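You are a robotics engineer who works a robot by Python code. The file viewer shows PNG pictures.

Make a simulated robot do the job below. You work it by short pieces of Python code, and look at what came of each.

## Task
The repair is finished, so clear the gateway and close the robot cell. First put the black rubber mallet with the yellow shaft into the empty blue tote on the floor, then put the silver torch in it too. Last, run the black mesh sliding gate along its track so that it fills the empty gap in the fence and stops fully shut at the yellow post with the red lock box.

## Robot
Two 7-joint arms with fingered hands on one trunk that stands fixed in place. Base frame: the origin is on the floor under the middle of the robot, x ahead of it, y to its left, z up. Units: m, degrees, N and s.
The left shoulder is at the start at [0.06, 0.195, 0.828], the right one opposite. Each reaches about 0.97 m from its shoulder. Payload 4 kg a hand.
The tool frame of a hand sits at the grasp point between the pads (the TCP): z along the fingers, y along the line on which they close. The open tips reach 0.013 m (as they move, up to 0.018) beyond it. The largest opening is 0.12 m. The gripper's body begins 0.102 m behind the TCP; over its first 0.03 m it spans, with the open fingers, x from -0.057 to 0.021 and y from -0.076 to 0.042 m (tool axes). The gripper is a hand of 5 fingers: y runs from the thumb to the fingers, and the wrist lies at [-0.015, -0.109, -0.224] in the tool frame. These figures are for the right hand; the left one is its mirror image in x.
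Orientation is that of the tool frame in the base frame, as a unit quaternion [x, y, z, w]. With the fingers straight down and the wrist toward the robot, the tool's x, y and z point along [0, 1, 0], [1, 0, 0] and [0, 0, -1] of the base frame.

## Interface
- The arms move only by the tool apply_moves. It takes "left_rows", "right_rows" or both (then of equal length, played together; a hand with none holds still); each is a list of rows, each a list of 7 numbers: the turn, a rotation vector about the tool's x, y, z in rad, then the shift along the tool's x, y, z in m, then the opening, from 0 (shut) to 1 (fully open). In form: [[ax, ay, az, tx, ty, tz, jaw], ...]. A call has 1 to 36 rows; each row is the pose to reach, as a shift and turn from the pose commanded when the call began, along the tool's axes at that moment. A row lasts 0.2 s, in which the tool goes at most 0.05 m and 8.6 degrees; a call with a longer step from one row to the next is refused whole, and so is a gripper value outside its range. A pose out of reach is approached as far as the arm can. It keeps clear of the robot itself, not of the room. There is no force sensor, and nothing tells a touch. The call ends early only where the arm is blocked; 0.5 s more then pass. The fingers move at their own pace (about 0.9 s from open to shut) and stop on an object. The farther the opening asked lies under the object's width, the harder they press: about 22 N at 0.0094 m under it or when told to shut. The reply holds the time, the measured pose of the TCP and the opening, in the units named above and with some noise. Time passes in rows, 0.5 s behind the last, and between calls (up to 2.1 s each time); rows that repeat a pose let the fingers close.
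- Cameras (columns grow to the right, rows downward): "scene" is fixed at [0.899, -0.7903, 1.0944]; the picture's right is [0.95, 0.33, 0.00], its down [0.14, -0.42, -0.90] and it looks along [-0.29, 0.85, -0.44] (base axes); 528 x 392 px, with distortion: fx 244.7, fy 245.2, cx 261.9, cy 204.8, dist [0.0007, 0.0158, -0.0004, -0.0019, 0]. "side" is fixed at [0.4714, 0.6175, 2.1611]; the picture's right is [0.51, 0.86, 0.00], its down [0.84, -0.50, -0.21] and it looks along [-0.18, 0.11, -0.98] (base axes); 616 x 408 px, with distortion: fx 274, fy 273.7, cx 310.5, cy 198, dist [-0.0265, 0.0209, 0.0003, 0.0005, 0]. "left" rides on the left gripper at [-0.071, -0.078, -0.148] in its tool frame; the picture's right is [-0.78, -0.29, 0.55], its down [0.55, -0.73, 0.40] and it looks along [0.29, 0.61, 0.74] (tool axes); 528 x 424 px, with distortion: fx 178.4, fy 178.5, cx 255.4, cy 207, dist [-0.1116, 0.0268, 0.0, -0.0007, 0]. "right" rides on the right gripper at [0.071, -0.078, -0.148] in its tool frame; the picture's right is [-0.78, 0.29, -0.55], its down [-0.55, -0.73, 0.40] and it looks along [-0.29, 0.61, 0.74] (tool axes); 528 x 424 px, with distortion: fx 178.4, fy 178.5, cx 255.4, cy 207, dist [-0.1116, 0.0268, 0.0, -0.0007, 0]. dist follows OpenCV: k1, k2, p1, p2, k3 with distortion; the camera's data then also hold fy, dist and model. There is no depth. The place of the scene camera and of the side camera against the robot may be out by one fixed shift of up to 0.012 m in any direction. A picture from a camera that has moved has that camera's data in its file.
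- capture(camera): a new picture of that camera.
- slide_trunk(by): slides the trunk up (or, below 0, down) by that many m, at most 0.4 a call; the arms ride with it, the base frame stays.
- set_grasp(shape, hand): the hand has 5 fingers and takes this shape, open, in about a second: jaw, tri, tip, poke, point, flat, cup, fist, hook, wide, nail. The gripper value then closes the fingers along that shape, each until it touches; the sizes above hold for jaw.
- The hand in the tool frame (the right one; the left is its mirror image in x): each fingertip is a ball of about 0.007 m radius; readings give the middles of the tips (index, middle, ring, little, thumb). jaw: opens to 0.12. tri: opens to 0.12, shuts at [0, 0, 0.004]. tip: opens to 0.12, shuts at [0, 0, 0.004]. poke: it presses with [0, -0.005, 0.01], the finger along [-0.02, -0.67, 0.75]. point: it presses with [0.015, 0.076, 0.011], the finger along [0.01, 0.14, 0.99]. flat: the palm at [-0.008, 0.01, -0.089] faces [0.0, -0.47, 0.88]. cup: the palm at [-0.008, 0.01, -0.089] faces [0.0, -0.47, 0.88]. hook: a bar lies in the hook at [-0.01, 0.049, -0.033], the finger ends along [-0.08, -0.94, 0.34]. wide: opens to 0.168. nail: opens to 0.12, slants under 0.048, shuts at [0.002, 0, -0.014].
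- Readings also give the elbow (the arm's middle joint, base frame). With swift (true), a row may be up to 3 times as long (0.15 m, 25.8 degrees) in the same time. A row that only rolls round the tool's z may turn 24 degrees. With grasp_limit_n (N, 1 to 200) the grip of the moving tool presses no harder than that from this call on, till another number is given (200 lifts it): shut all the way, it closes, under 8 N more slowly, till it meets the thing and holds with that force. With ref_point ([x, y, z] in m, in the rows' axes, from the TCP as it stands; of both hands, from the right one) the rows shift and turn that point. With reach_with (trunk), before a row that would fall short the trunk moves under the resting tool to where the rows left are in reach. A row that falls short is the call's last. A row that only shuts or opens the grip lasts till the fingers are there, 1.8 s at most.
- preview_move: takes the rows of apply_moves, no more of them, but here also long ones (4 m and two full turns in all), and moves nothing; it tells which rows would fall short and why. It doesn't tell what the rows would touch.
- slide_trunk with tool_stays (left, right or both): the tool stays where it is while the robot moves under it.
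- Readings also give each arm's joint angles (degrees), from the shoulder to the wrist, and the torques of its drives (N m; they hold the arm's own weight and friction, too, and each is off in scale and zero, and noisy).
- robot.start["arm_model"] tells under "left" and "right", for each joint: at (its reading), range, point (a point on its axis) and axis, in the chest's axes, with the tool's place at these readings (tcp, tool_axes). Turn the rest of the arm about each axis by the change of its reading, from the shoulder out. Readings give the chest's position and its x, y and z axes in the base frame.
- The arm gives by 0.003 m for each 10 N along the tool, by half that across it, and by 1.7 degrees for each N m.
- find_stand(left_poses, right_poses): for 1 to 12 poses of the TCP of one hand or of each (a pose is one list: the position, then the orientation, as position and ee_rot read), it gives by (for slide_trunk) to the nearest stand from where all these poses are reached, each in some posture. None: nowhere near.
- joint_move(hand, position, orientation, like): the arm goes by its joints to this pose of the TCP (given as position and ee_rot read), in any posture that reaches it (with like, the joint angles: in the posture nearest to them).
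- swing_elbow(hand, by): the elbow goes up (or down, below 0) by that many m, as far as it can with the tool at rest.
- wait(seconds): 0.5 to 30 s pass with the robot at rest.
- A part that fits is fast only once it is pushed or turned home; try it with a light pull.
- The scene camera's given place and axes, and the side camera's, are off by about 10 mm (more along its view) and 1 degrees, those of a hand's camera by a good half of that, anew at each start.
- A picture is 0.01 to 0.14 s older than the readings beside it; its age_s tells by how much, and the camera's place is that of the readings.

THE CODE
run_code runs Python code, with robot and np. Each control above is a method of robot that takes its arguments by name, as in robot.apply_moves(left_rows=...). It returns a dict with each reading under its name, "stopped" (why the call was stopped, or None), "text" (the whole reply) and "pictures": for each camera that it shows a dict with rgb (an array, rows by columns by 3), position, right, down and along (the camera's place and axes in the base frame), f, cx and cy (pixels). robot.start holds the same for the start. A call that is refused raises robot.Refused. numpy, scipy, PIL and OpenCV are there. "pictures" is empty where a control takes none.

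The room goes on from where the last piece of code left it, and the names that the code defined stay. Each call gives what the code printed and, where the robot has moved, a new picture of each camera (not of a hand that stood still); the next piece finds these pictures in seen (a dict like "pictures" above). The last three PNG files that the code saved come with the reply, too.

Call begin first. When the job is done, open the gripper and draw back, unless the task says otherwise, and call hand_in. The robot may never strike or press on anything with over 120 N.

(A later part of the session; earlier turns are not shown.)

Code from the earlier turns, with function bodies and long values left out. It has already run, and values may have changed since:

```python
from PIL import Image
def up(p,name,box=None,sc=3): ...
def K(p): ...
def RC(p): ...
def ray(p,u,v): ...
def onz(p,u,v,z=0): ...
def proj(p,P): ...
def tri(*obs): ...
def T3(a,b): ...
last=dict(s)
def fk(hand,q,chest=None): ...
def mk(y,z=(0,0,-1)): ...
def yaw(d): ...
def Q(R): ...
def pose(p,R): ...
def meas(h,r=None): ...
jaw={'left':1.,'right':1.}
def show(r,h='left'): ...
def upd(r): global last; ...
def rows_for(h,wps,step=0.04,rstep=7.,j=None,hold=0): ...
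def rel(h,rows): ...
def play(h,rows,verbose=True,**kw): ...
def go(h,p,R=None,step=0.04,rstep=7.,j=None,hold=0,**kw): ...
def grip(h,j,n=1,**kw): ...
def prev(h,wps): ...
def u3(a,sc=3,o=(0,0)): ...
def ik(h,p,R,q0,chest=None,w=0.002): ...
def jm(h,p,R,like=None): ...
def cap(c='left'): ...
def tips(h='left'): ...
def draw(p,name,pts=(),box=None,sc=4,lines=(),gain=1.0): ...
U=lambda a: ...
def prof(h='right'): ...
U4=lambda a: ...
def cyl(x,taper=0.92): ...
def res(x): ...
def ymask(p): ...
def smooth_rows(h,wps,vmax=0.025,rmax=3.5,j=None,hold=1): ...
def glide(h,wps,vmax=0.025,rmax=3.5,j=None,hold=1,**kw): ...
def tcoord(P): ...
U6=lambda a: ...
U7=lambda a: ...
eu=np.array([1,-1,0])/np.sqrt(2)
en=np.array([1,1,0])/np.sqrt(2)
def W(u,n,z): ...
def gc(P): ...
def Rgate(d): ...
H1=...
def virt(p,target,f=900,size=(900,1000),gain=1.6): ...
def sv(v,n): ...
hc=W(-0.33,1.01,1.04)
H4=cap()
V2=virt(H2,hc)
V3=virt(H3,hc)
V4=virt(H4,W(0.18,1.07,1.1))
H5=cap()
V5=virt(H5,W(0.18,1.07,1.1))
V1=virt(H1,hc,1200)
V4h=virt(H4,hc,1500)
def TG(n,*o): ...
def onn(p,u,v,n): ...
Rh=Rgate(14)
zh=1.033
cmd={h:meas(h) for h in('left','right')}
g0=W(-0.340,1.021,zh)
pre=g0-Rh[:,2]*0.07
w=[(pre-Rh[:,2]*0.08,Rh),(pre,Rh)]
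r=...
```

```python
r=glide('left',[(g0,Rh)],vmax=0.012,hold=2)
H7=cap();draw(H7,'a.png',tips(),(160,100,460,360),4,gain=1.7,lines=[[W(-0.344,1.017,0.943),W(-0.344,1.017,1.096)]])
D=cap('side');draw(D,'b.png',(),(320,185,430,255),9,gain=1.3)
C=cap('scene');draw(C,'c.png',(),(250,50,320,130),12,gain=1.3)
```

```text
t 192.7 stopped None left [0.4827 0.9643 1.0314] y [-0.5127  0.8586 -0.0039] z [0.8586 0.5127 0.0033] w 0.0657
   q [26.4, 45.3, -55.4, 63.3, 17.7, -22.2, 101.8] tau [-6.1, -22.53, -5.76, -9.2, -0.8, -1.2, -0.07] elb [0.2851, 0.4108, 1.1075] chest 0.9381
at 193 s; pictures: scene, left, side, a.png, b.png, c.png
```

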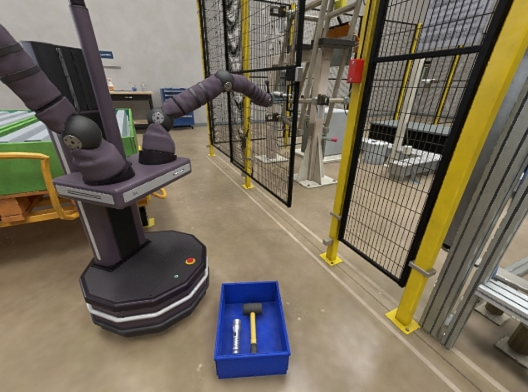

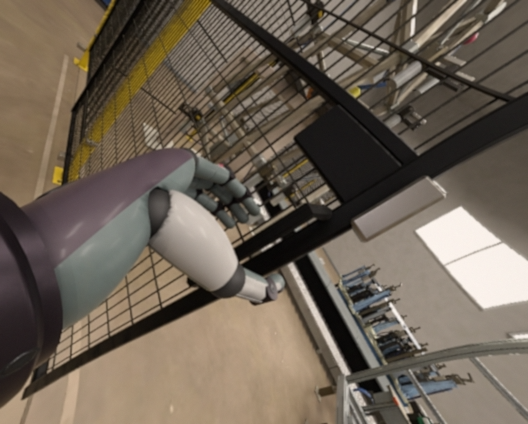

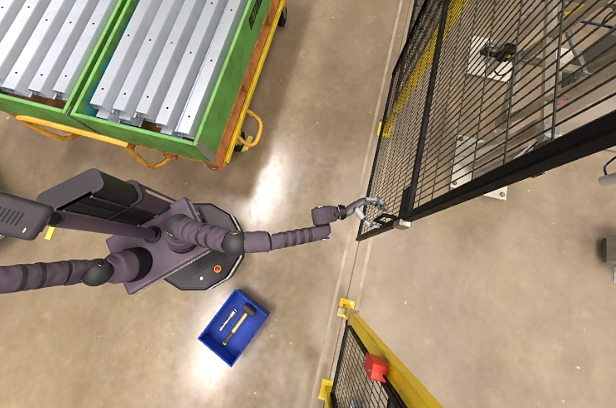

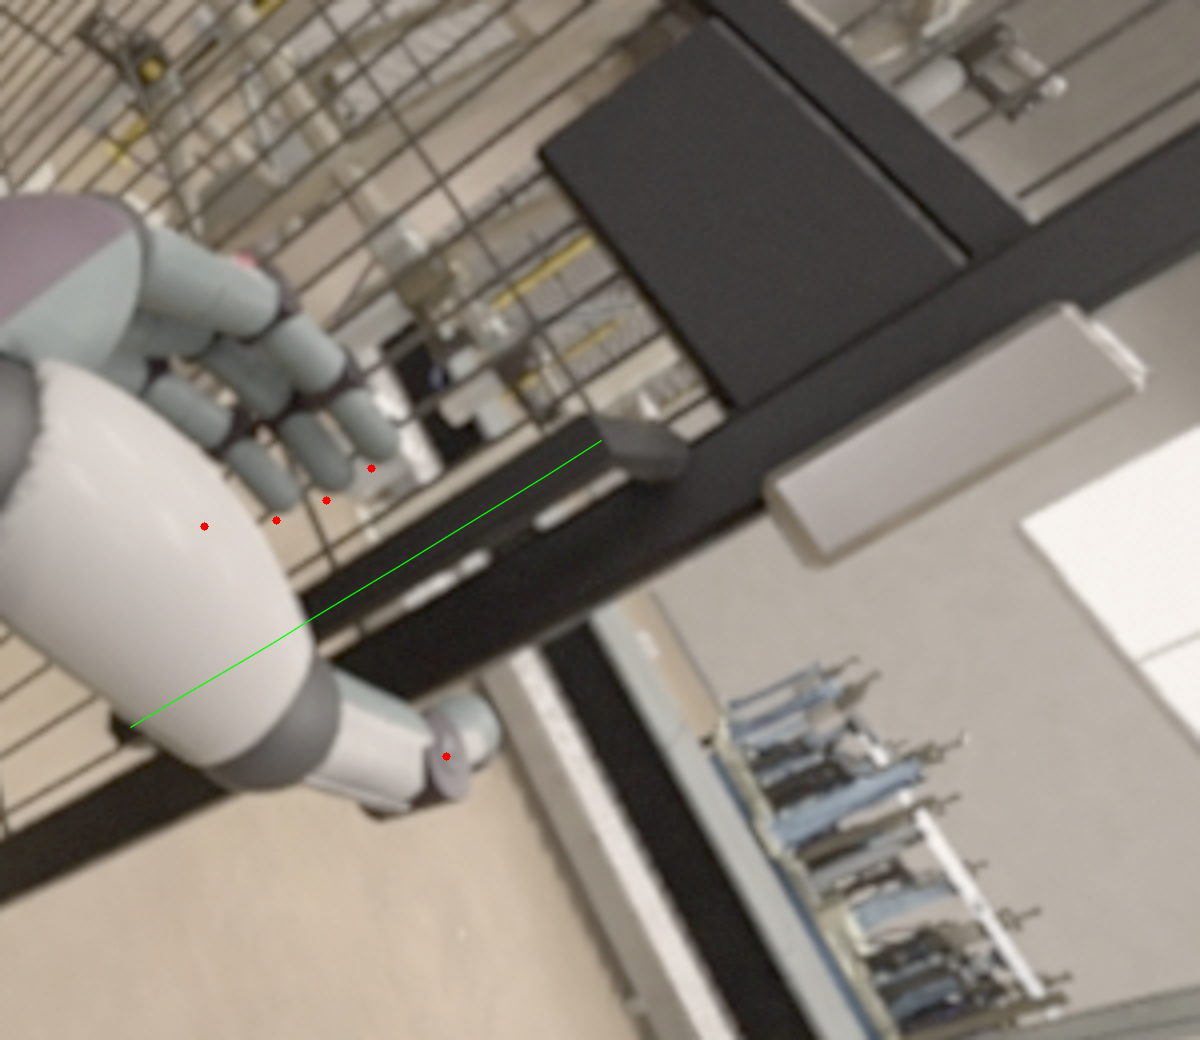

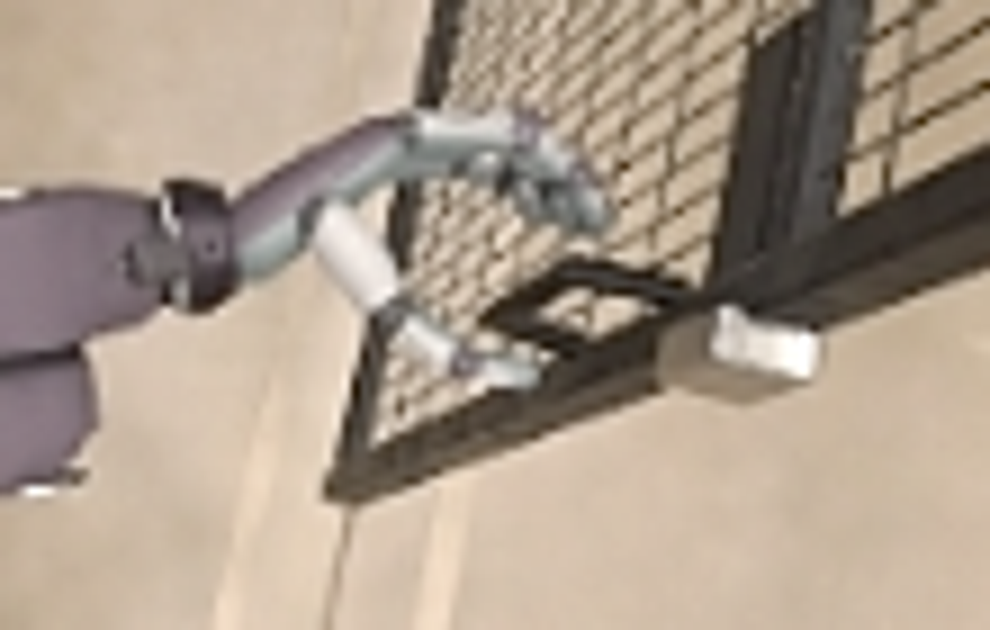

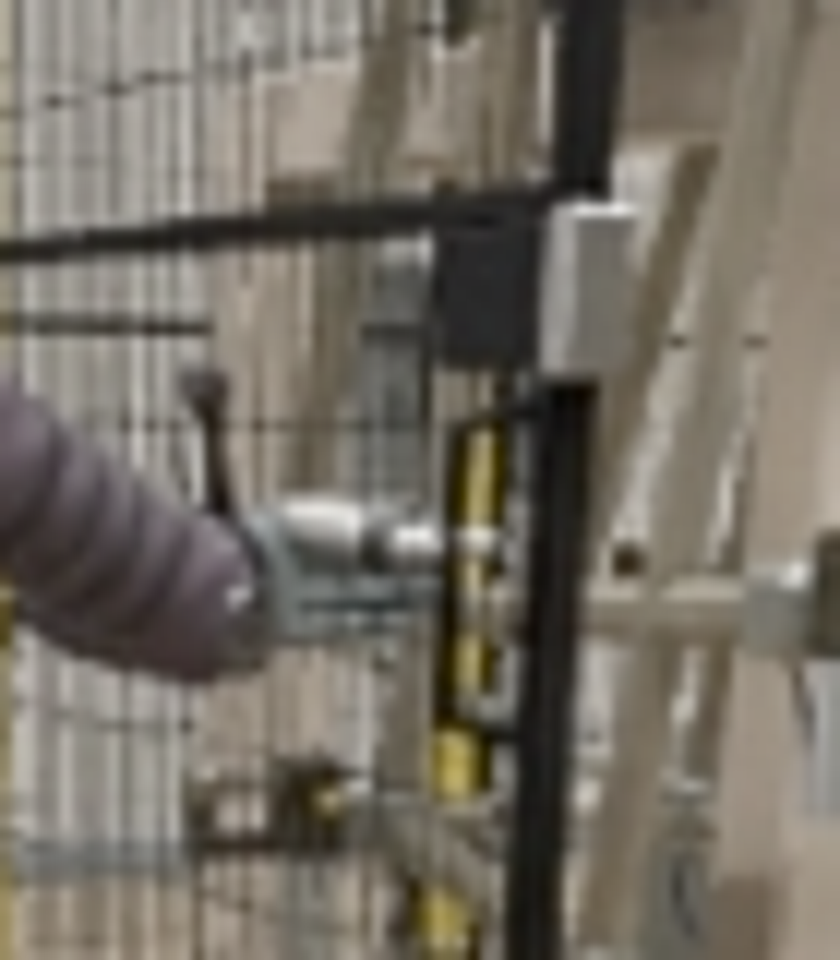

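```python
g0=g0-Rh[:,2]*0.002
r=go('left',g0,Rh,step=0.002,j=0.3,hold=2)
r=grip('left',0.0,2);print(r['left_fingertips'])
def st():
    p,R=meas('left');print('  cmd',gc(cmd['left'][0]),'lag',gc(cmd['left'][0]-p),'tau',last['left_joint torques'],'w',last['left_grip_width'],'tips y',np.array(last['left_fingertips'])[:,1],'q',last['left_joint angles'])
st()
for d in (0.008,0.02):
    r=glide('left',[(g0+eu*d,Rh)],vmax=0.005,verbose=False);st()
H8=cap();draw(H8,'a.png',tips(),(160,100,460,360),4,gain=1.7)
D=cap('side');draw(D,'b.png',(),(320,185,430,255),9,gain=1.3)
```

```text
t 194.1 stopped None left [0.4814 0.9626 1.0334] y [-0.5127  0.8586 -0.0039] z [0.8586 0.5127 0.0033] w 0.0354
   q [26.0, 44.8, -55.4, 64.1, 17.4, -22.6, 101.7] tau [-5.32, -22.69, -5.46, -9.18, -0.88, -1.26, -0.04] elb [0.2839, 0.4117, 1.1092] chest 0.9381
t 196.1 stopped None left [0.4841 0.9628 1.0327] y [-0.5112  0.8594  0.0048] z [ 0.8595  0.5112 -0.0016] w 0.0044
   q [26.2, 45.2, -55.6, 63.4, 17.5, -22.3, 101.4] tau [-4.09, -23.08, -6.28, -7.65, -0.19, -1.06, 0.29] elb [0.2826, 0.4126, 1.1067] chest 0.9381
[[-0.005, 0.0085, 0.0047], [0.0101, 0.0068, 0.0052], [0.0274, 0.0119, 0.0001], [0.0436, 0.0091, -0.0149], [-0.0001, -0.0107, 0.0033]]
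  cmd [-0.3405  1.0191  1.033 ] lag [-0.002  -0.0041  0.0003] tau [-4.09, -23.08, -6.28, -7.65, -0.19, -1.06, 0.29] w 0.0044 tips y [ 0.0085  0.0068  0.0119  0.0091 -0.0107] q [26.2, 45.2, -55.6, 63.4, 17.5, -22.3, 101.4]
  cmd [-0.3325  1.0191  1.033 ] lag [ 0.0028 -0.004   0.    ] tau [-10.08, -22.84, -3.47, -8.59, -0.8, -1.78, 0.39] w 0.0019 tips y [ 0.009   0.0066  0.0134  0.0117 -0.0074] q [25.3, 45.4, -56.4, 63.7, 18.6, -22.3, 100.4]
  cmd [-0.3205  1.0191  1.033 ] lag [ 0.0022 -0.0047  0.0001] tau [-11.77, -21.39, -2.84, -7.98, -0.76, -1.58, 0.31] w 0.0 tips y [ 0.0095  0.0071  0.0151  0.0157 -0.0034] q [23.4, 45.5, -57.6, 64.5, 20.5, -22.2, 99.1]
at 199 s; pictures: scene, left, side, a.png, b.png
```

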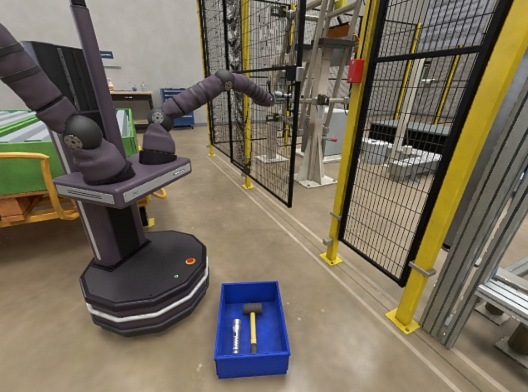

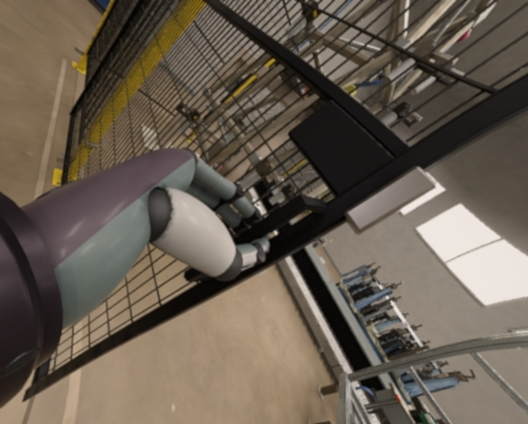

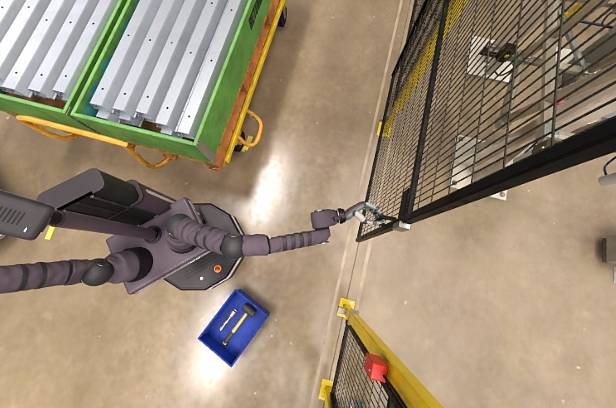

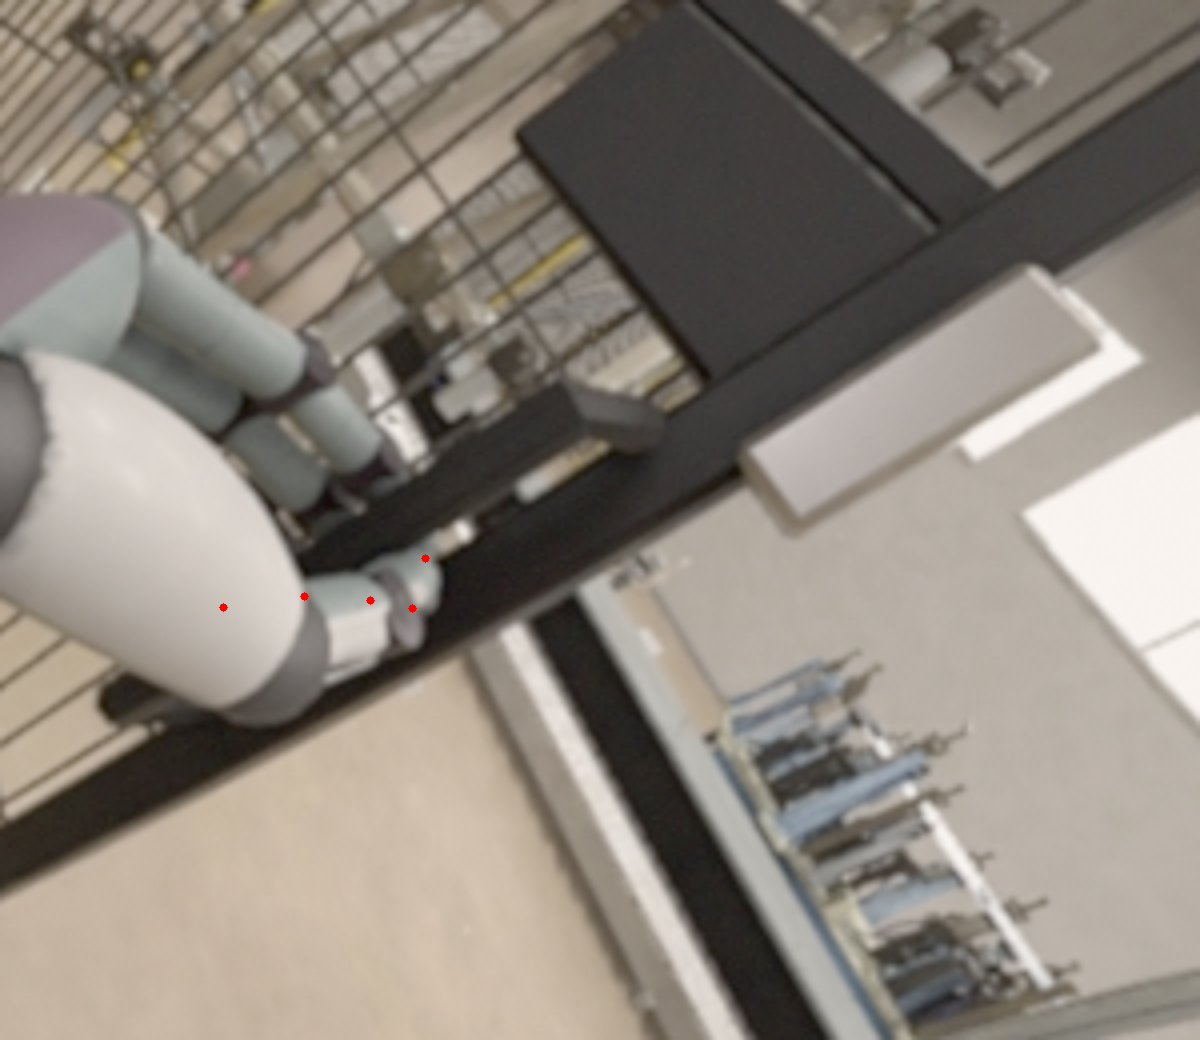

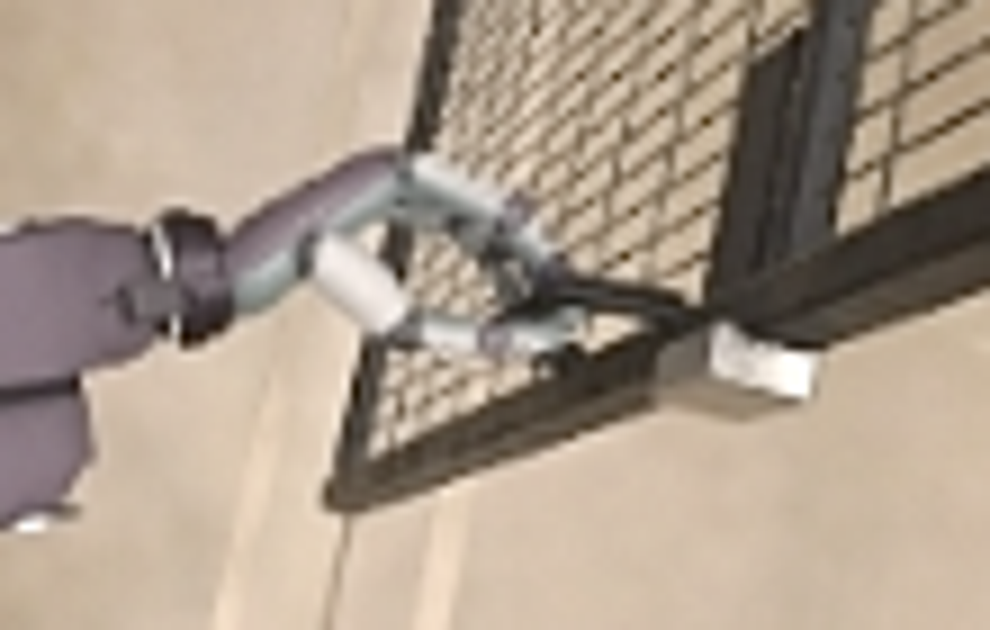

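```python
nn=1.022
for uu in (-0.27,-0.18,-0.09,0.0):
    r=glide('left',[(W(uu,nn,zh),Rh)],vmax=0.011,verbose=False);st()
    lag=gc(cmd['left'][0]-meas('left')[0])
    if r['stopped'] or abs(lag[0])>0.008 or abs(lag[1])>0.01: break
    nn-=0.5*(lag[1]+0.001)
H8=cap();draw(H8,'a.png',tips(),None,3,gain=1.6)
D=cap('side');draw(D,'b.png',(),(290,230,430,400),6,gain=1.3)
```

```text
cmd [-0.27   1.022  1.033] lag [ 0.0061 -0.003   0.    ] tau [-13.2, -18.0, -3.18, -9.29, -0.91, -1.2, 0.3] w 0.0 tips y [ 0.009   0.0045  0.0151  0.0157 -0.0034] q [15.5, 49.0, -65.3, 66.2, 29.6, -20.6, 96.0]
  cmd [-0.18   1.023  1.033] lag [ 0.0048 -0.0043 -0.0002] tau [-15.2, -16.75, -5.05, -8.36, -0.97, -0.91, 0.02] w 0.0 tips y [0.0088 0.0044 0.014  0.0204 0.0012] q [4.2, 58.0, -79.0, 66.4, 49.7, -15.4, 89.2]
  cmd [-0.09    1.0246  1.033 ] lag [ 0.0052 -0.0033 -0.0006] tau [-16.67, -19.29, -11.15, -4.01, -0.92, -1.51, 0.14] w 0.0 tips y [0.0088 0.0029 0.0132 0.0208 0.0025] q [2.0, 85.3, -115.9, 63.2, 79.6, 6.7, 99.6]
  cmd [0.     1.0258 1.033 ] lag [ 0.0078 -0.0026 -0.0007] tau [-18.16, -20.18, -11.7, -2.59, -1.0, -2.31, 0.06] w 0.0 tips y [0.0088 0.0018 0.012  0.0222 0.0025] q [2.3, 95.6, -127.8, 59.5, 61.2, 15.9, 132.1]
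at 209 s; pictures: scene, left, side, a.png, b.png
```

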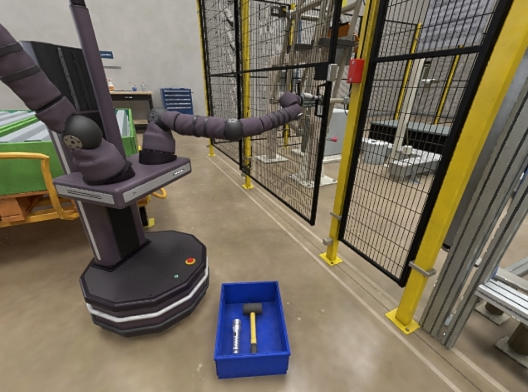

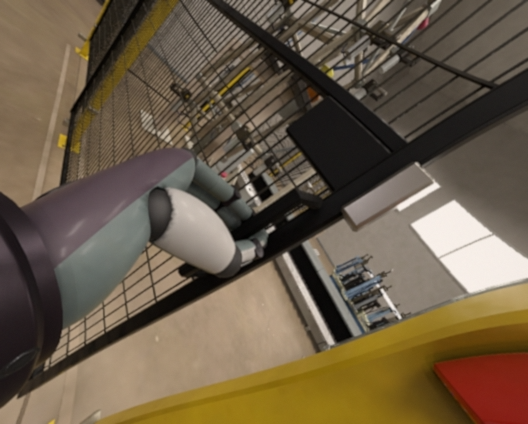

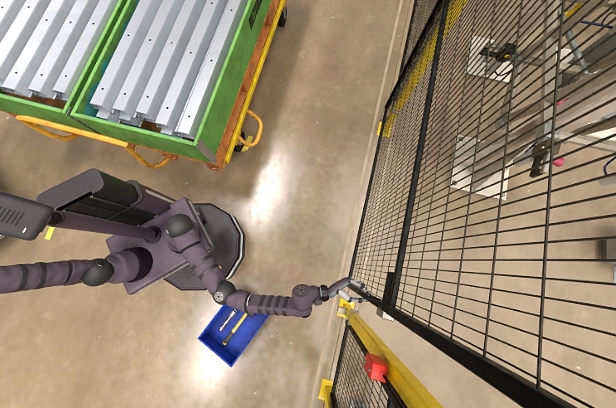

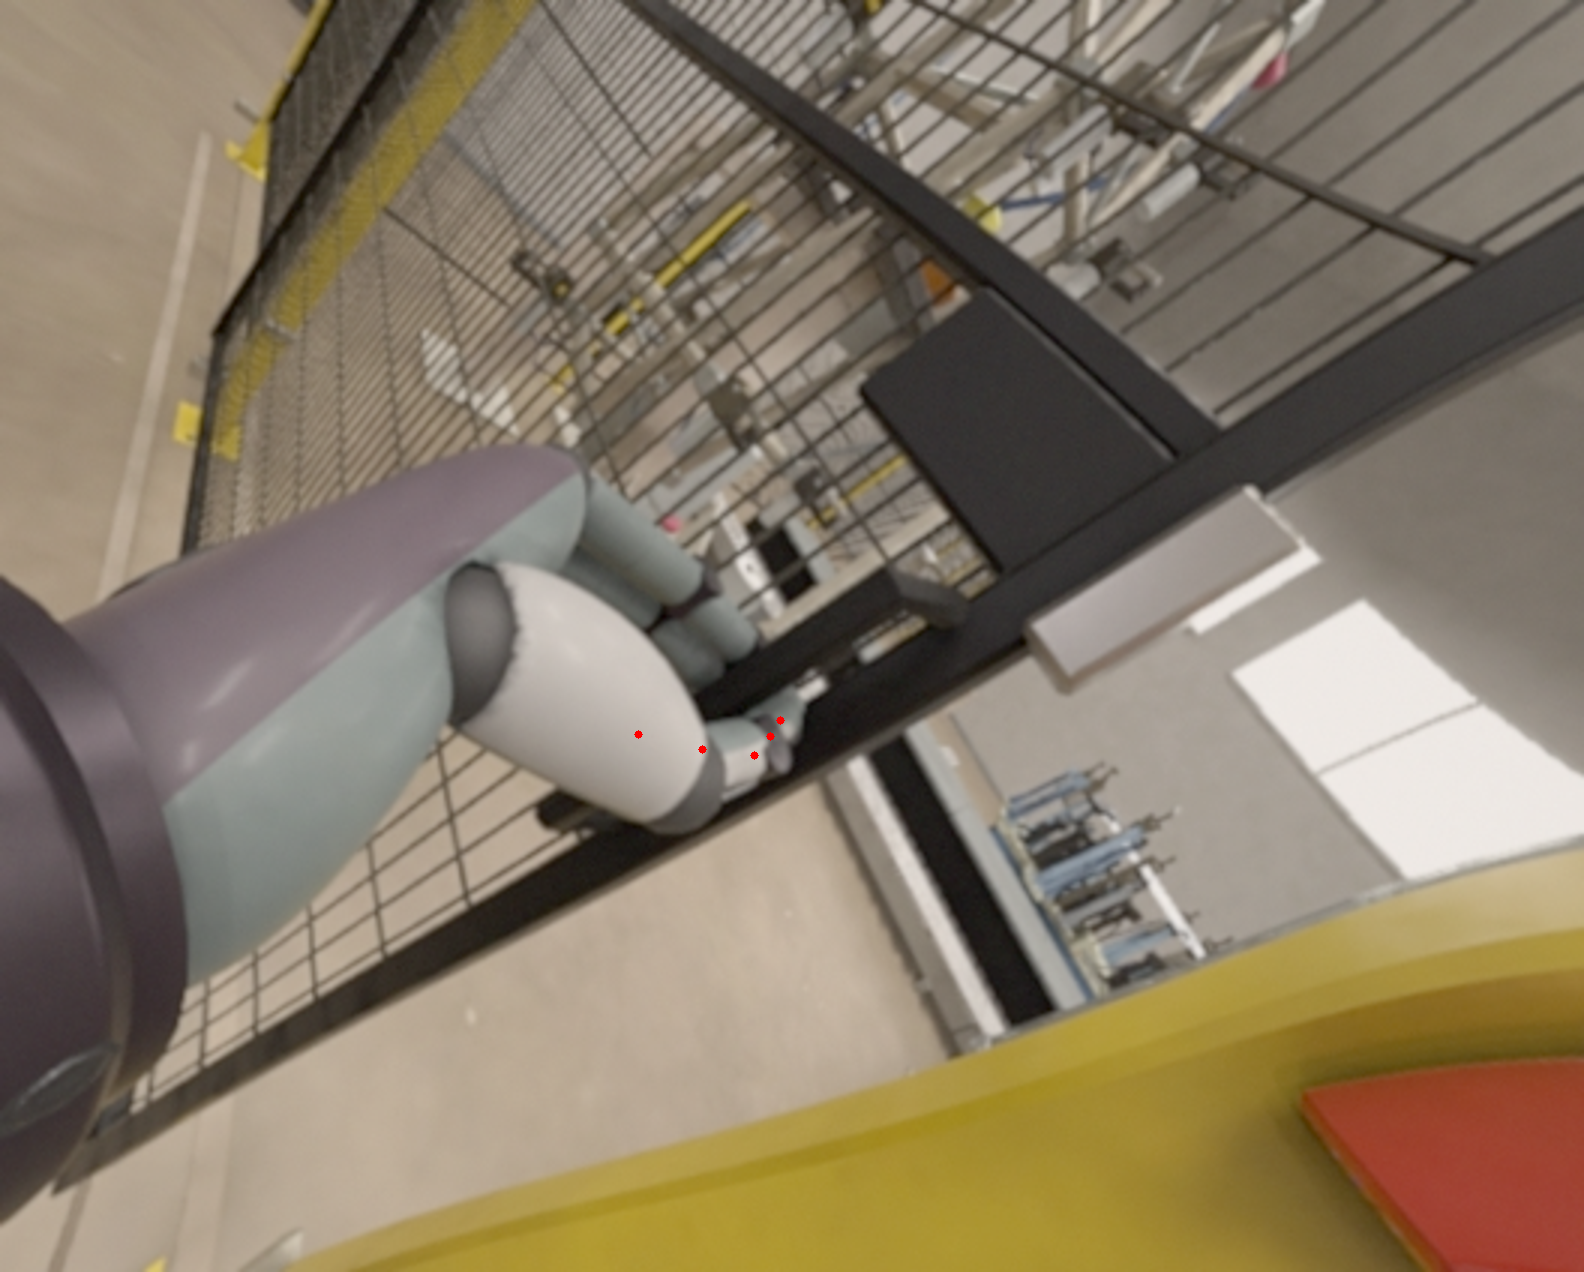

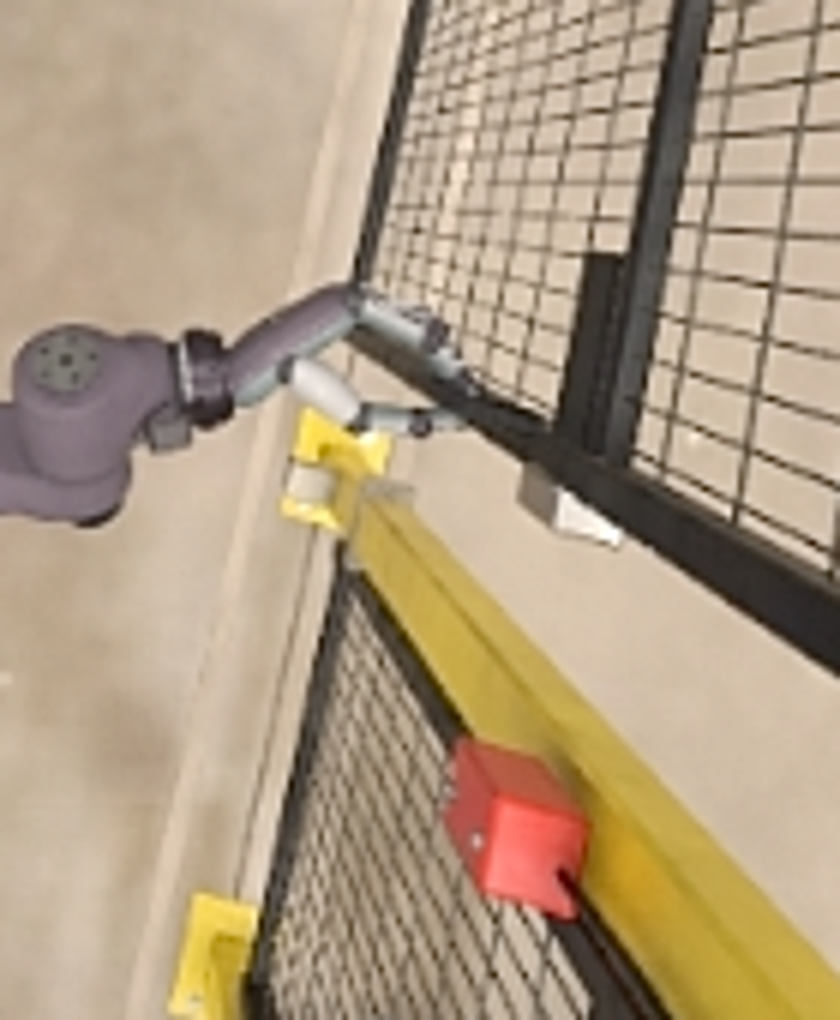

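```python
print('striker',onn(H8,*u3((1066,678)),1.056),onn(H8,*u3((1030,622)),1.056),'box',onn(H8,*u3((1305,1098)),1.085))
r=prev('left',[(W(0.16,nn+0.002,zh),Rh)])
if 'every row' in r['text']:
    for uu in (0.05,0.09):
        r=glide('left',[(W(uu,nn,zh),Rh)],vmax=0.008,verbose=False);st()
        lag=gc(cmd['left'][0]-meas('left')[0])
        if r['stopped'] or abs(lag[0])>0.012 or abs(lag[1])>0.01: break
    H9=cap();V9=virt(H9,W(0.14,1.06,1.12),700);sv(V9,'a.png')
    D=cap('side');draw(D,'b.png',(),(330,300,410,400),10,gain=1.3)
```

```text
striker [0.0185 1.056  1.1226] [-0.0028  1.056   1.1238] box [0.1518 1.085  1.1124]
every row is in reach
left fingertips at the last pose, as now bent (base frame): [[0.842, 0.626, 1.037], [0.845, 0.62, 1.024], [0.835, 0.626, 1.007], [0.817, 0.626, 0.992], [0.841, 0.618, 1.035]]
  cmd [0.05   1.0266 1.033 ] lag [ 0.0092 -0.0041 -0.0007] tau [-18.62, -21.36, -11.8, -2.61, -1.22, -2.6, 0.07] w 0.0 tips y [0.0099 0.0014 0.0115 0.0234 0.0021] q [2.3, 97.7, -131.7, 55.2, 54.1, 21.1, 143.3]
  cmd [0.09   1.0266 1.033 ] lag [ 0.0078 -0.0041 -0.0016] tau [-18.8, -21.17, -11.07, -2.57, -1.28, -2.31, 0.03] w 0.0 tips y [0.0099 0.0014 0.0115 0.0235 0.0021] q [1.7, 97.8, -132.8, 50.8, 47.3, 24.9, 151.3]
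at 214 s; pictures: scene, left, side, a.png, b.png
```

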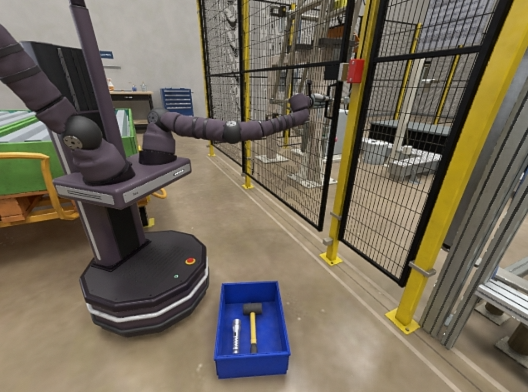

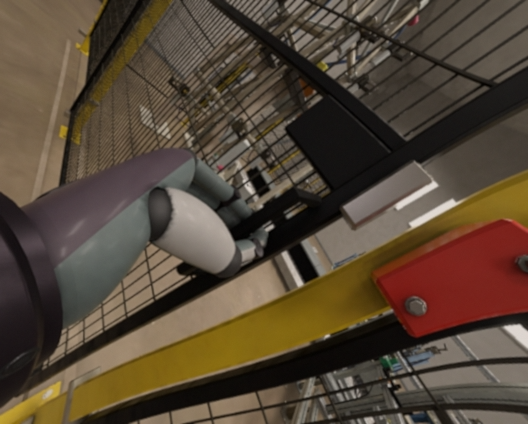

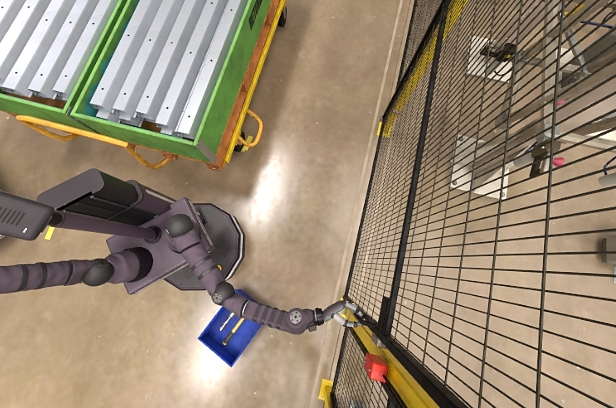

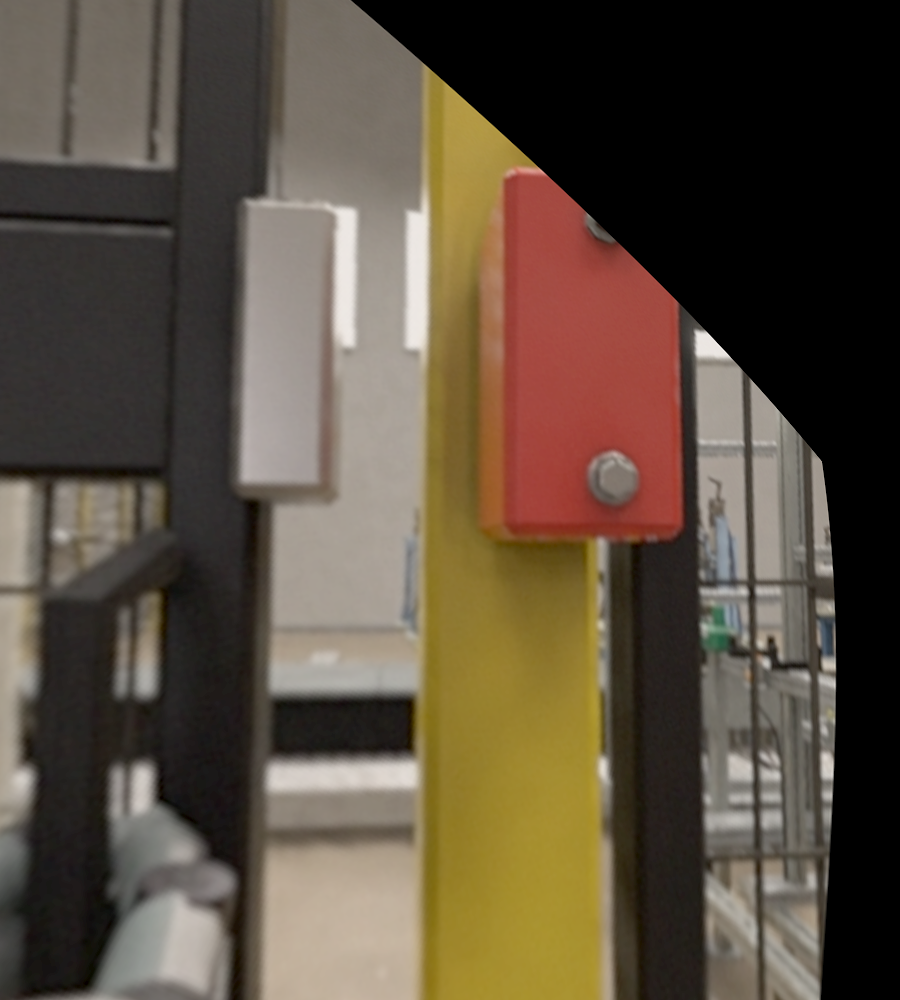

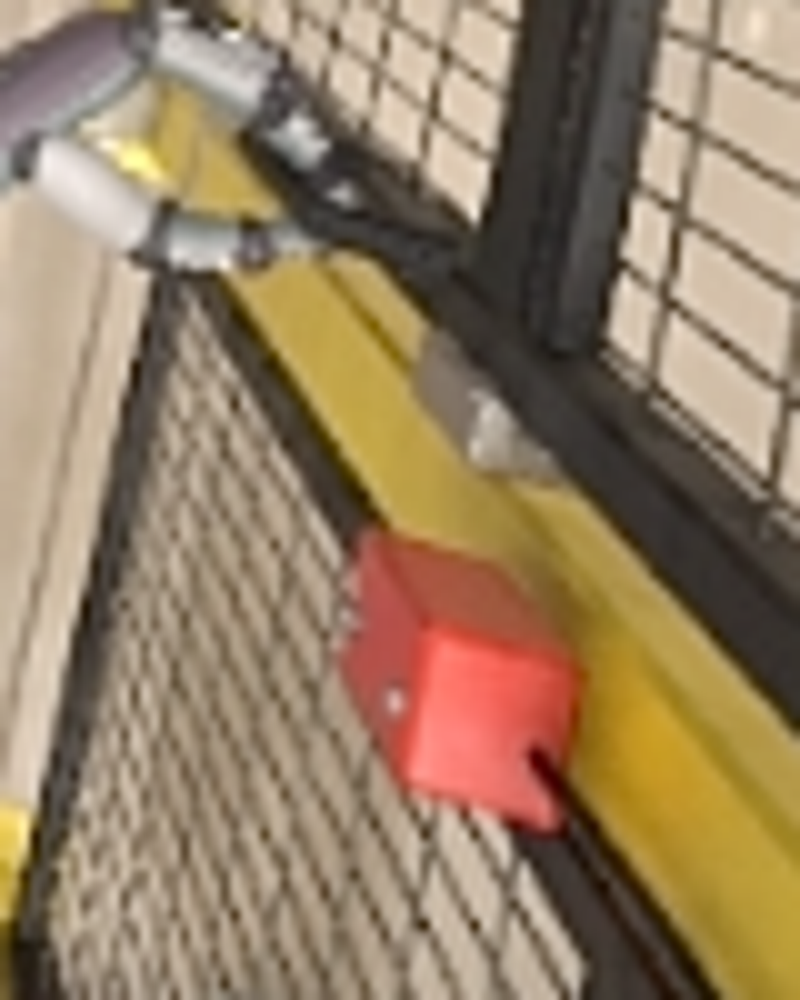

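```python
nn=1.028
for uu in (0.11,0.122,0.129,0.135,0.141,0.147):
    r=glide('left',[(W(uu,nn,zh),Rh)],vmax=0.005,verbose=False);st()
    lag=gc(cmd['left'][0]-meas('left')[0])
    if r['stopped'] or abs(lag[0])>0.0125 or r['left_joint torques'][0]<-24: break
H9=cap();V9=virt(H9,W(0.14,1.06,1.12),700);sv(V9,'a.png')
D=cap('side');draw(D,'b.png',(),(330,300,410,400),10,gain=1.3)
```

```text
cmd [0.11  1.028 1.033] lag [ 0.0093 -0.0049 -0.0008] tau [-19.2, -22.92, -11.17, -2.38, -1.45, -2.59, 0.06] w 0.0 tips y [0.0099 0.0014 0.0102 0.0235 0.0021] q [2.2, 97.6, -134.3, 47.4, 45.5, 27.7, 154.4]
  cmd [0.122 1.028 1.033] lag [ 0.0084 -0.0042 -0.0016] tau [-19.97, -22.14, -10.21, -2.84, -1.47, -2.33, 0.02] w 0.0 tips y [0.0099 0.0014 0.0095 0.025  0.0021] q [1.2, 96.5, -131.5, 46.3, 39.7, 27.9, 157.8]
  cmd [0.129 1.028 1.033] lag [ 0.0083 -0.004  -0.0015] tau [-19.0, -22.1, -10.81, -2.79, -1.54, -2.42, 0.04] w 0.0 tips y [0.0099 0.0014 0.0095 0.025  0.0021] q [1.3, 96.4, -131.8, 44.9, 39.0, 29.0, 159.0]
  cmd [0.135 1.028 1.033] lag [ 0.0087 -0.004  -0.0006] tau [-19.16, -22.39, -10.53, -2.7, -1.51, -2.29, 0.02] w 0.0 tips y [0.0099 0.0014 0.0095 0.025  0.0021] q [1.4, 96.3, -132.2, 43.8, 38.5, 29.8, 159.7]
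  cmd [0.141 1.028 1.033] lag [ 0.0129 -0.0049 -0.0019] tau [-23.84, -21.74, -11.35, -5.19, -1.7, -3.57, -0.02] w 0.0 tips y [0.0099 0.0014 0.0095 0.025  0.0021] q [1.6, 96.1, -132.4, 43.0, 38.0, 30.5, 160.4]
at 222 s; pictures: scene, left, side, a.png, b.png
```

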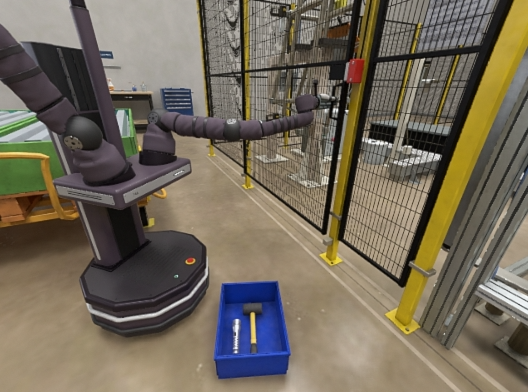

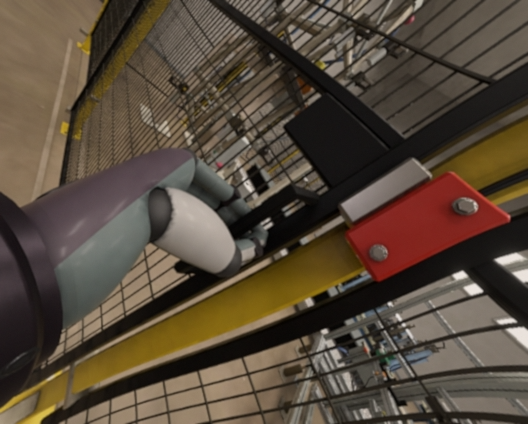

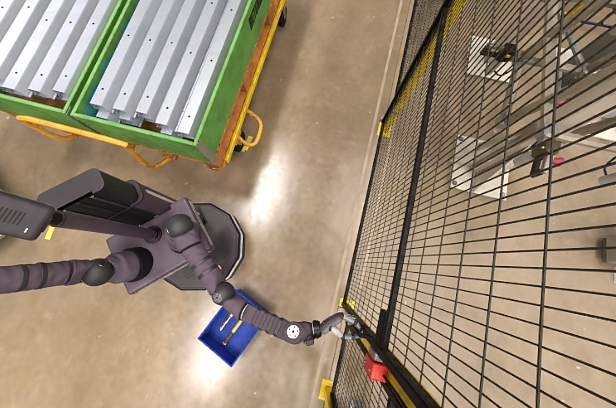

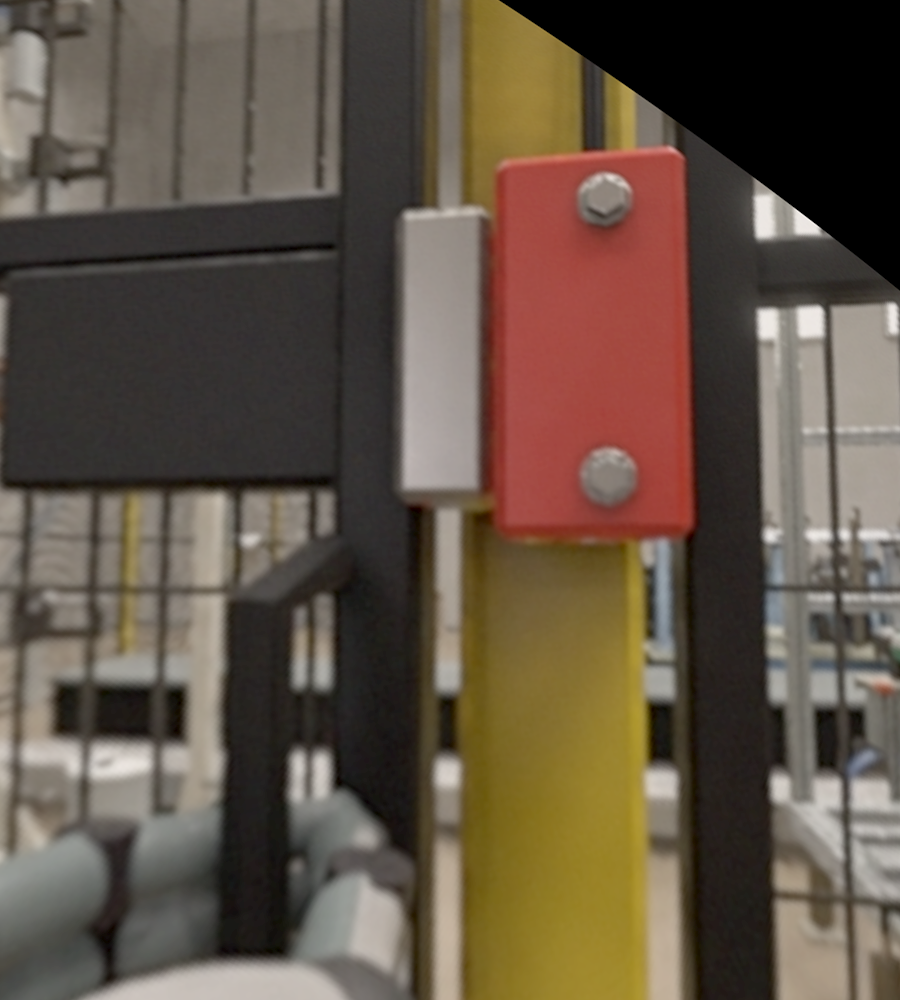

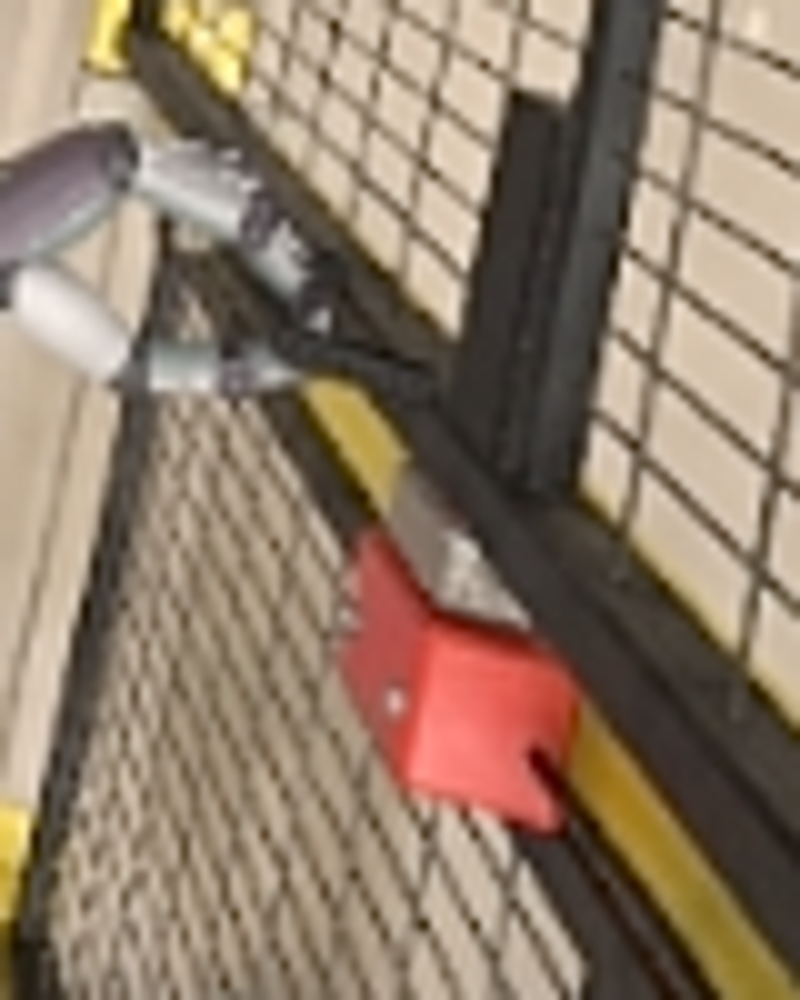

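```python
ims=[V9['rgb'][100:620,300:720]]
for uu in (0.146,0.151):
    r=glide('left',[(W(uu,nn,zh),Rh)],vmax=0.003,verbose=False);st()
    Hx=cap();Vx=virt(Hx,W(0.14,1.06,1.12),700);ims.append(Vx['rgb'][100:620,300:720])
    if r['stopped'] or r['left_joint torques'][0]<-34: break
Image.fromarray(np.hstack(ims)).save('a.png')
```

```text
cmd [0.146 1.028 1.033] lag [ 0.0167 -0.0058 -0.0012] tau [-27.49, -18.61, -11.28, -7.47, -1.74, -4.24, -0.16] w 0.0 tips y [0.0111 0.0014 0.0095 0.0262 0.0048] q [2.0, 95.9, -132.6, 42.0, 37.6, 31.1, 161.1]
!! t: 224.3
left_position: [0.8231, 0.6381, 1.0343]
left_ee_rot: [-0.193, 0.679, 0.19, 0.683]
left_grip_width: 0.0
left_shape: jaw
left_fingertips: [[-0.0025, 0.0112, 0.0068], [0.0106, 0.0025, 0.0058], [0.0262, 0.0095, -0.001], [0.0429, 0.0274, -0.0157], [-0.0004, 0.0064, 0.0004]]
left_joint angles: [2.0, 95.8, -132.7, 41.5, 37.4, 31.5, 161.5]
left_joint torques: [-30.94, -16.77, -12.02, -9.8, -1.99, -4.96, -0.27]
left_elbow: [0.4101, 0.2278, 0.911]
right_position: [0.4012, -0.3621, 1.2516]
right_ee_rot: [0.794, 0.608, -0.001, 0.001]
right_grip_width: 0.1199
right_shape: jaw
right_fingertips: [[0.0058, 0.0676, 0.0056], [-0.0109, 0.0667, 0.0053], [-0.0277, 0.0681, -0.0002], [-0.0427, 0.0685, -0.0171], [-0.0002, -0.0673, 0.0013]]
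right_joint angles: [-20.9, -16.7, 0.7, 83.1, -37.2, 85.7, 23.3]
right_joint torques: [-1.54, -1.88, 4.36, -7.25, -1.12, -1.01, -0.09]
right_elbow: [-0.0025, -0.3336, 1.2547]
left joints allow a turn about the tool's z of: [40.0, -70.0]
trunk travel left (down, up): [-0.36, 0.23]
chest position: [0.0002, 0.0021, 0.9349]
chest axes: [[1.0, 0.0006, -0.0008], [-0.0006, 1.0, -0.0023], [0.0008, 0.0023, 1.0]]
  cmd [0.1308 1.0332 1.0343] lag [0. 0. 0.] tau [-30.94, -16.77, -12.02, -9.8, -1.99, -4.96, -0.27] w 0.0 tips y [0.0112 0.0025 0.0095 0.0274 0.0064] q [2.0, 95.8, -132.7, 41.5, 37.4, 31.5, 161.5]
at 224 s; pictures: scene, left, side, a.png
```

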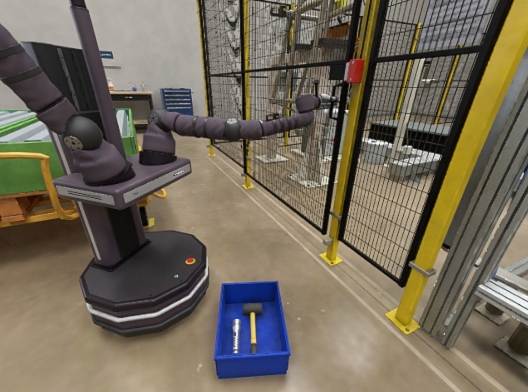

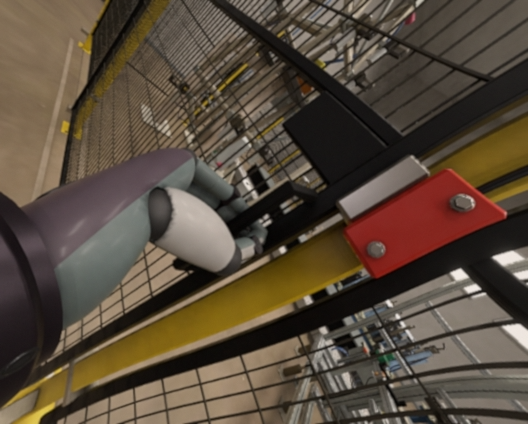

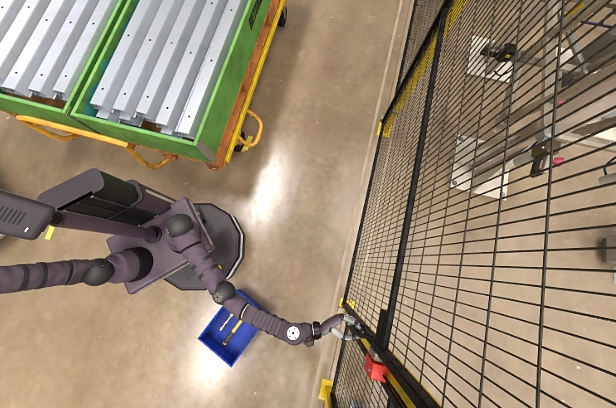

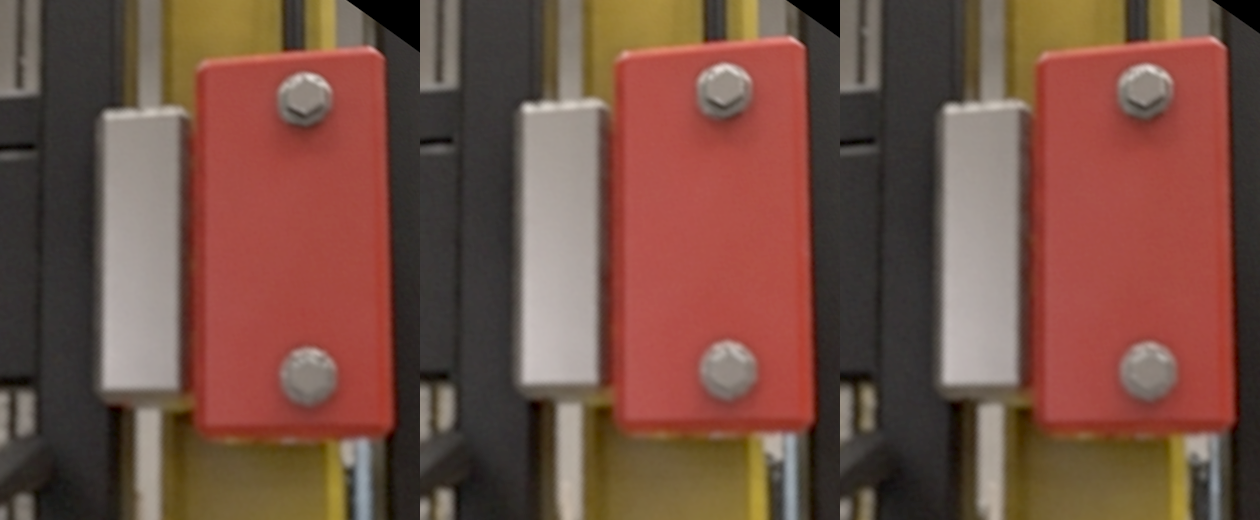

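```python
cmd['left']=(W(0.151,nn,zh),Rh)
r=glide('left',[(W(0.130,nn,zh),Rh)],vmax=0.005,verbose=False);st()
rows=[(W(0.130-0.010*f,nn-0.002*f,zh),Rh,0.55*f) for f in np.linspace(0.125,1,8)]
r=play('left',rows+[rows[-1]]*2,verbose=False);st()
Hx=cap();draw(Hx,'a.png',(),(160,100,528,360),3,gain=1.7)
D=cap('side');draw(D,'b.png',(),(330,300,410,400),10,gain=1.3)
```

```text
cmd [0.13  1.028 1.033] lag [ 0.0016 -0.0064 -0.0009] tau [-15.38, -23.63, -9.23, 1.77, -1.32, -0.6, -0.05] w 0.0 tips y [0.0117 0.0015 0.0075 0.0261 0.006 ] q [1.3, 96.1, -131.6, 44.0, 38.1, 29.0, 159.8]
  cmd [0.12  1.026 1.033] lag [ 0.0006 -0.0022 -0.0017] tau [-8.87, -26.08, -8.47, 2.96, -1.08, -0.52, -0.01] w 0.0645 tips y [ 0.0407  0.0401  0.0417  0.0424 -0.0406] q [0.1, 96.7, -130.6, 47.1, 38.9, 27.7, 157.9]
at 229 s; pictures: scene, left, side, a.png, b.png
```

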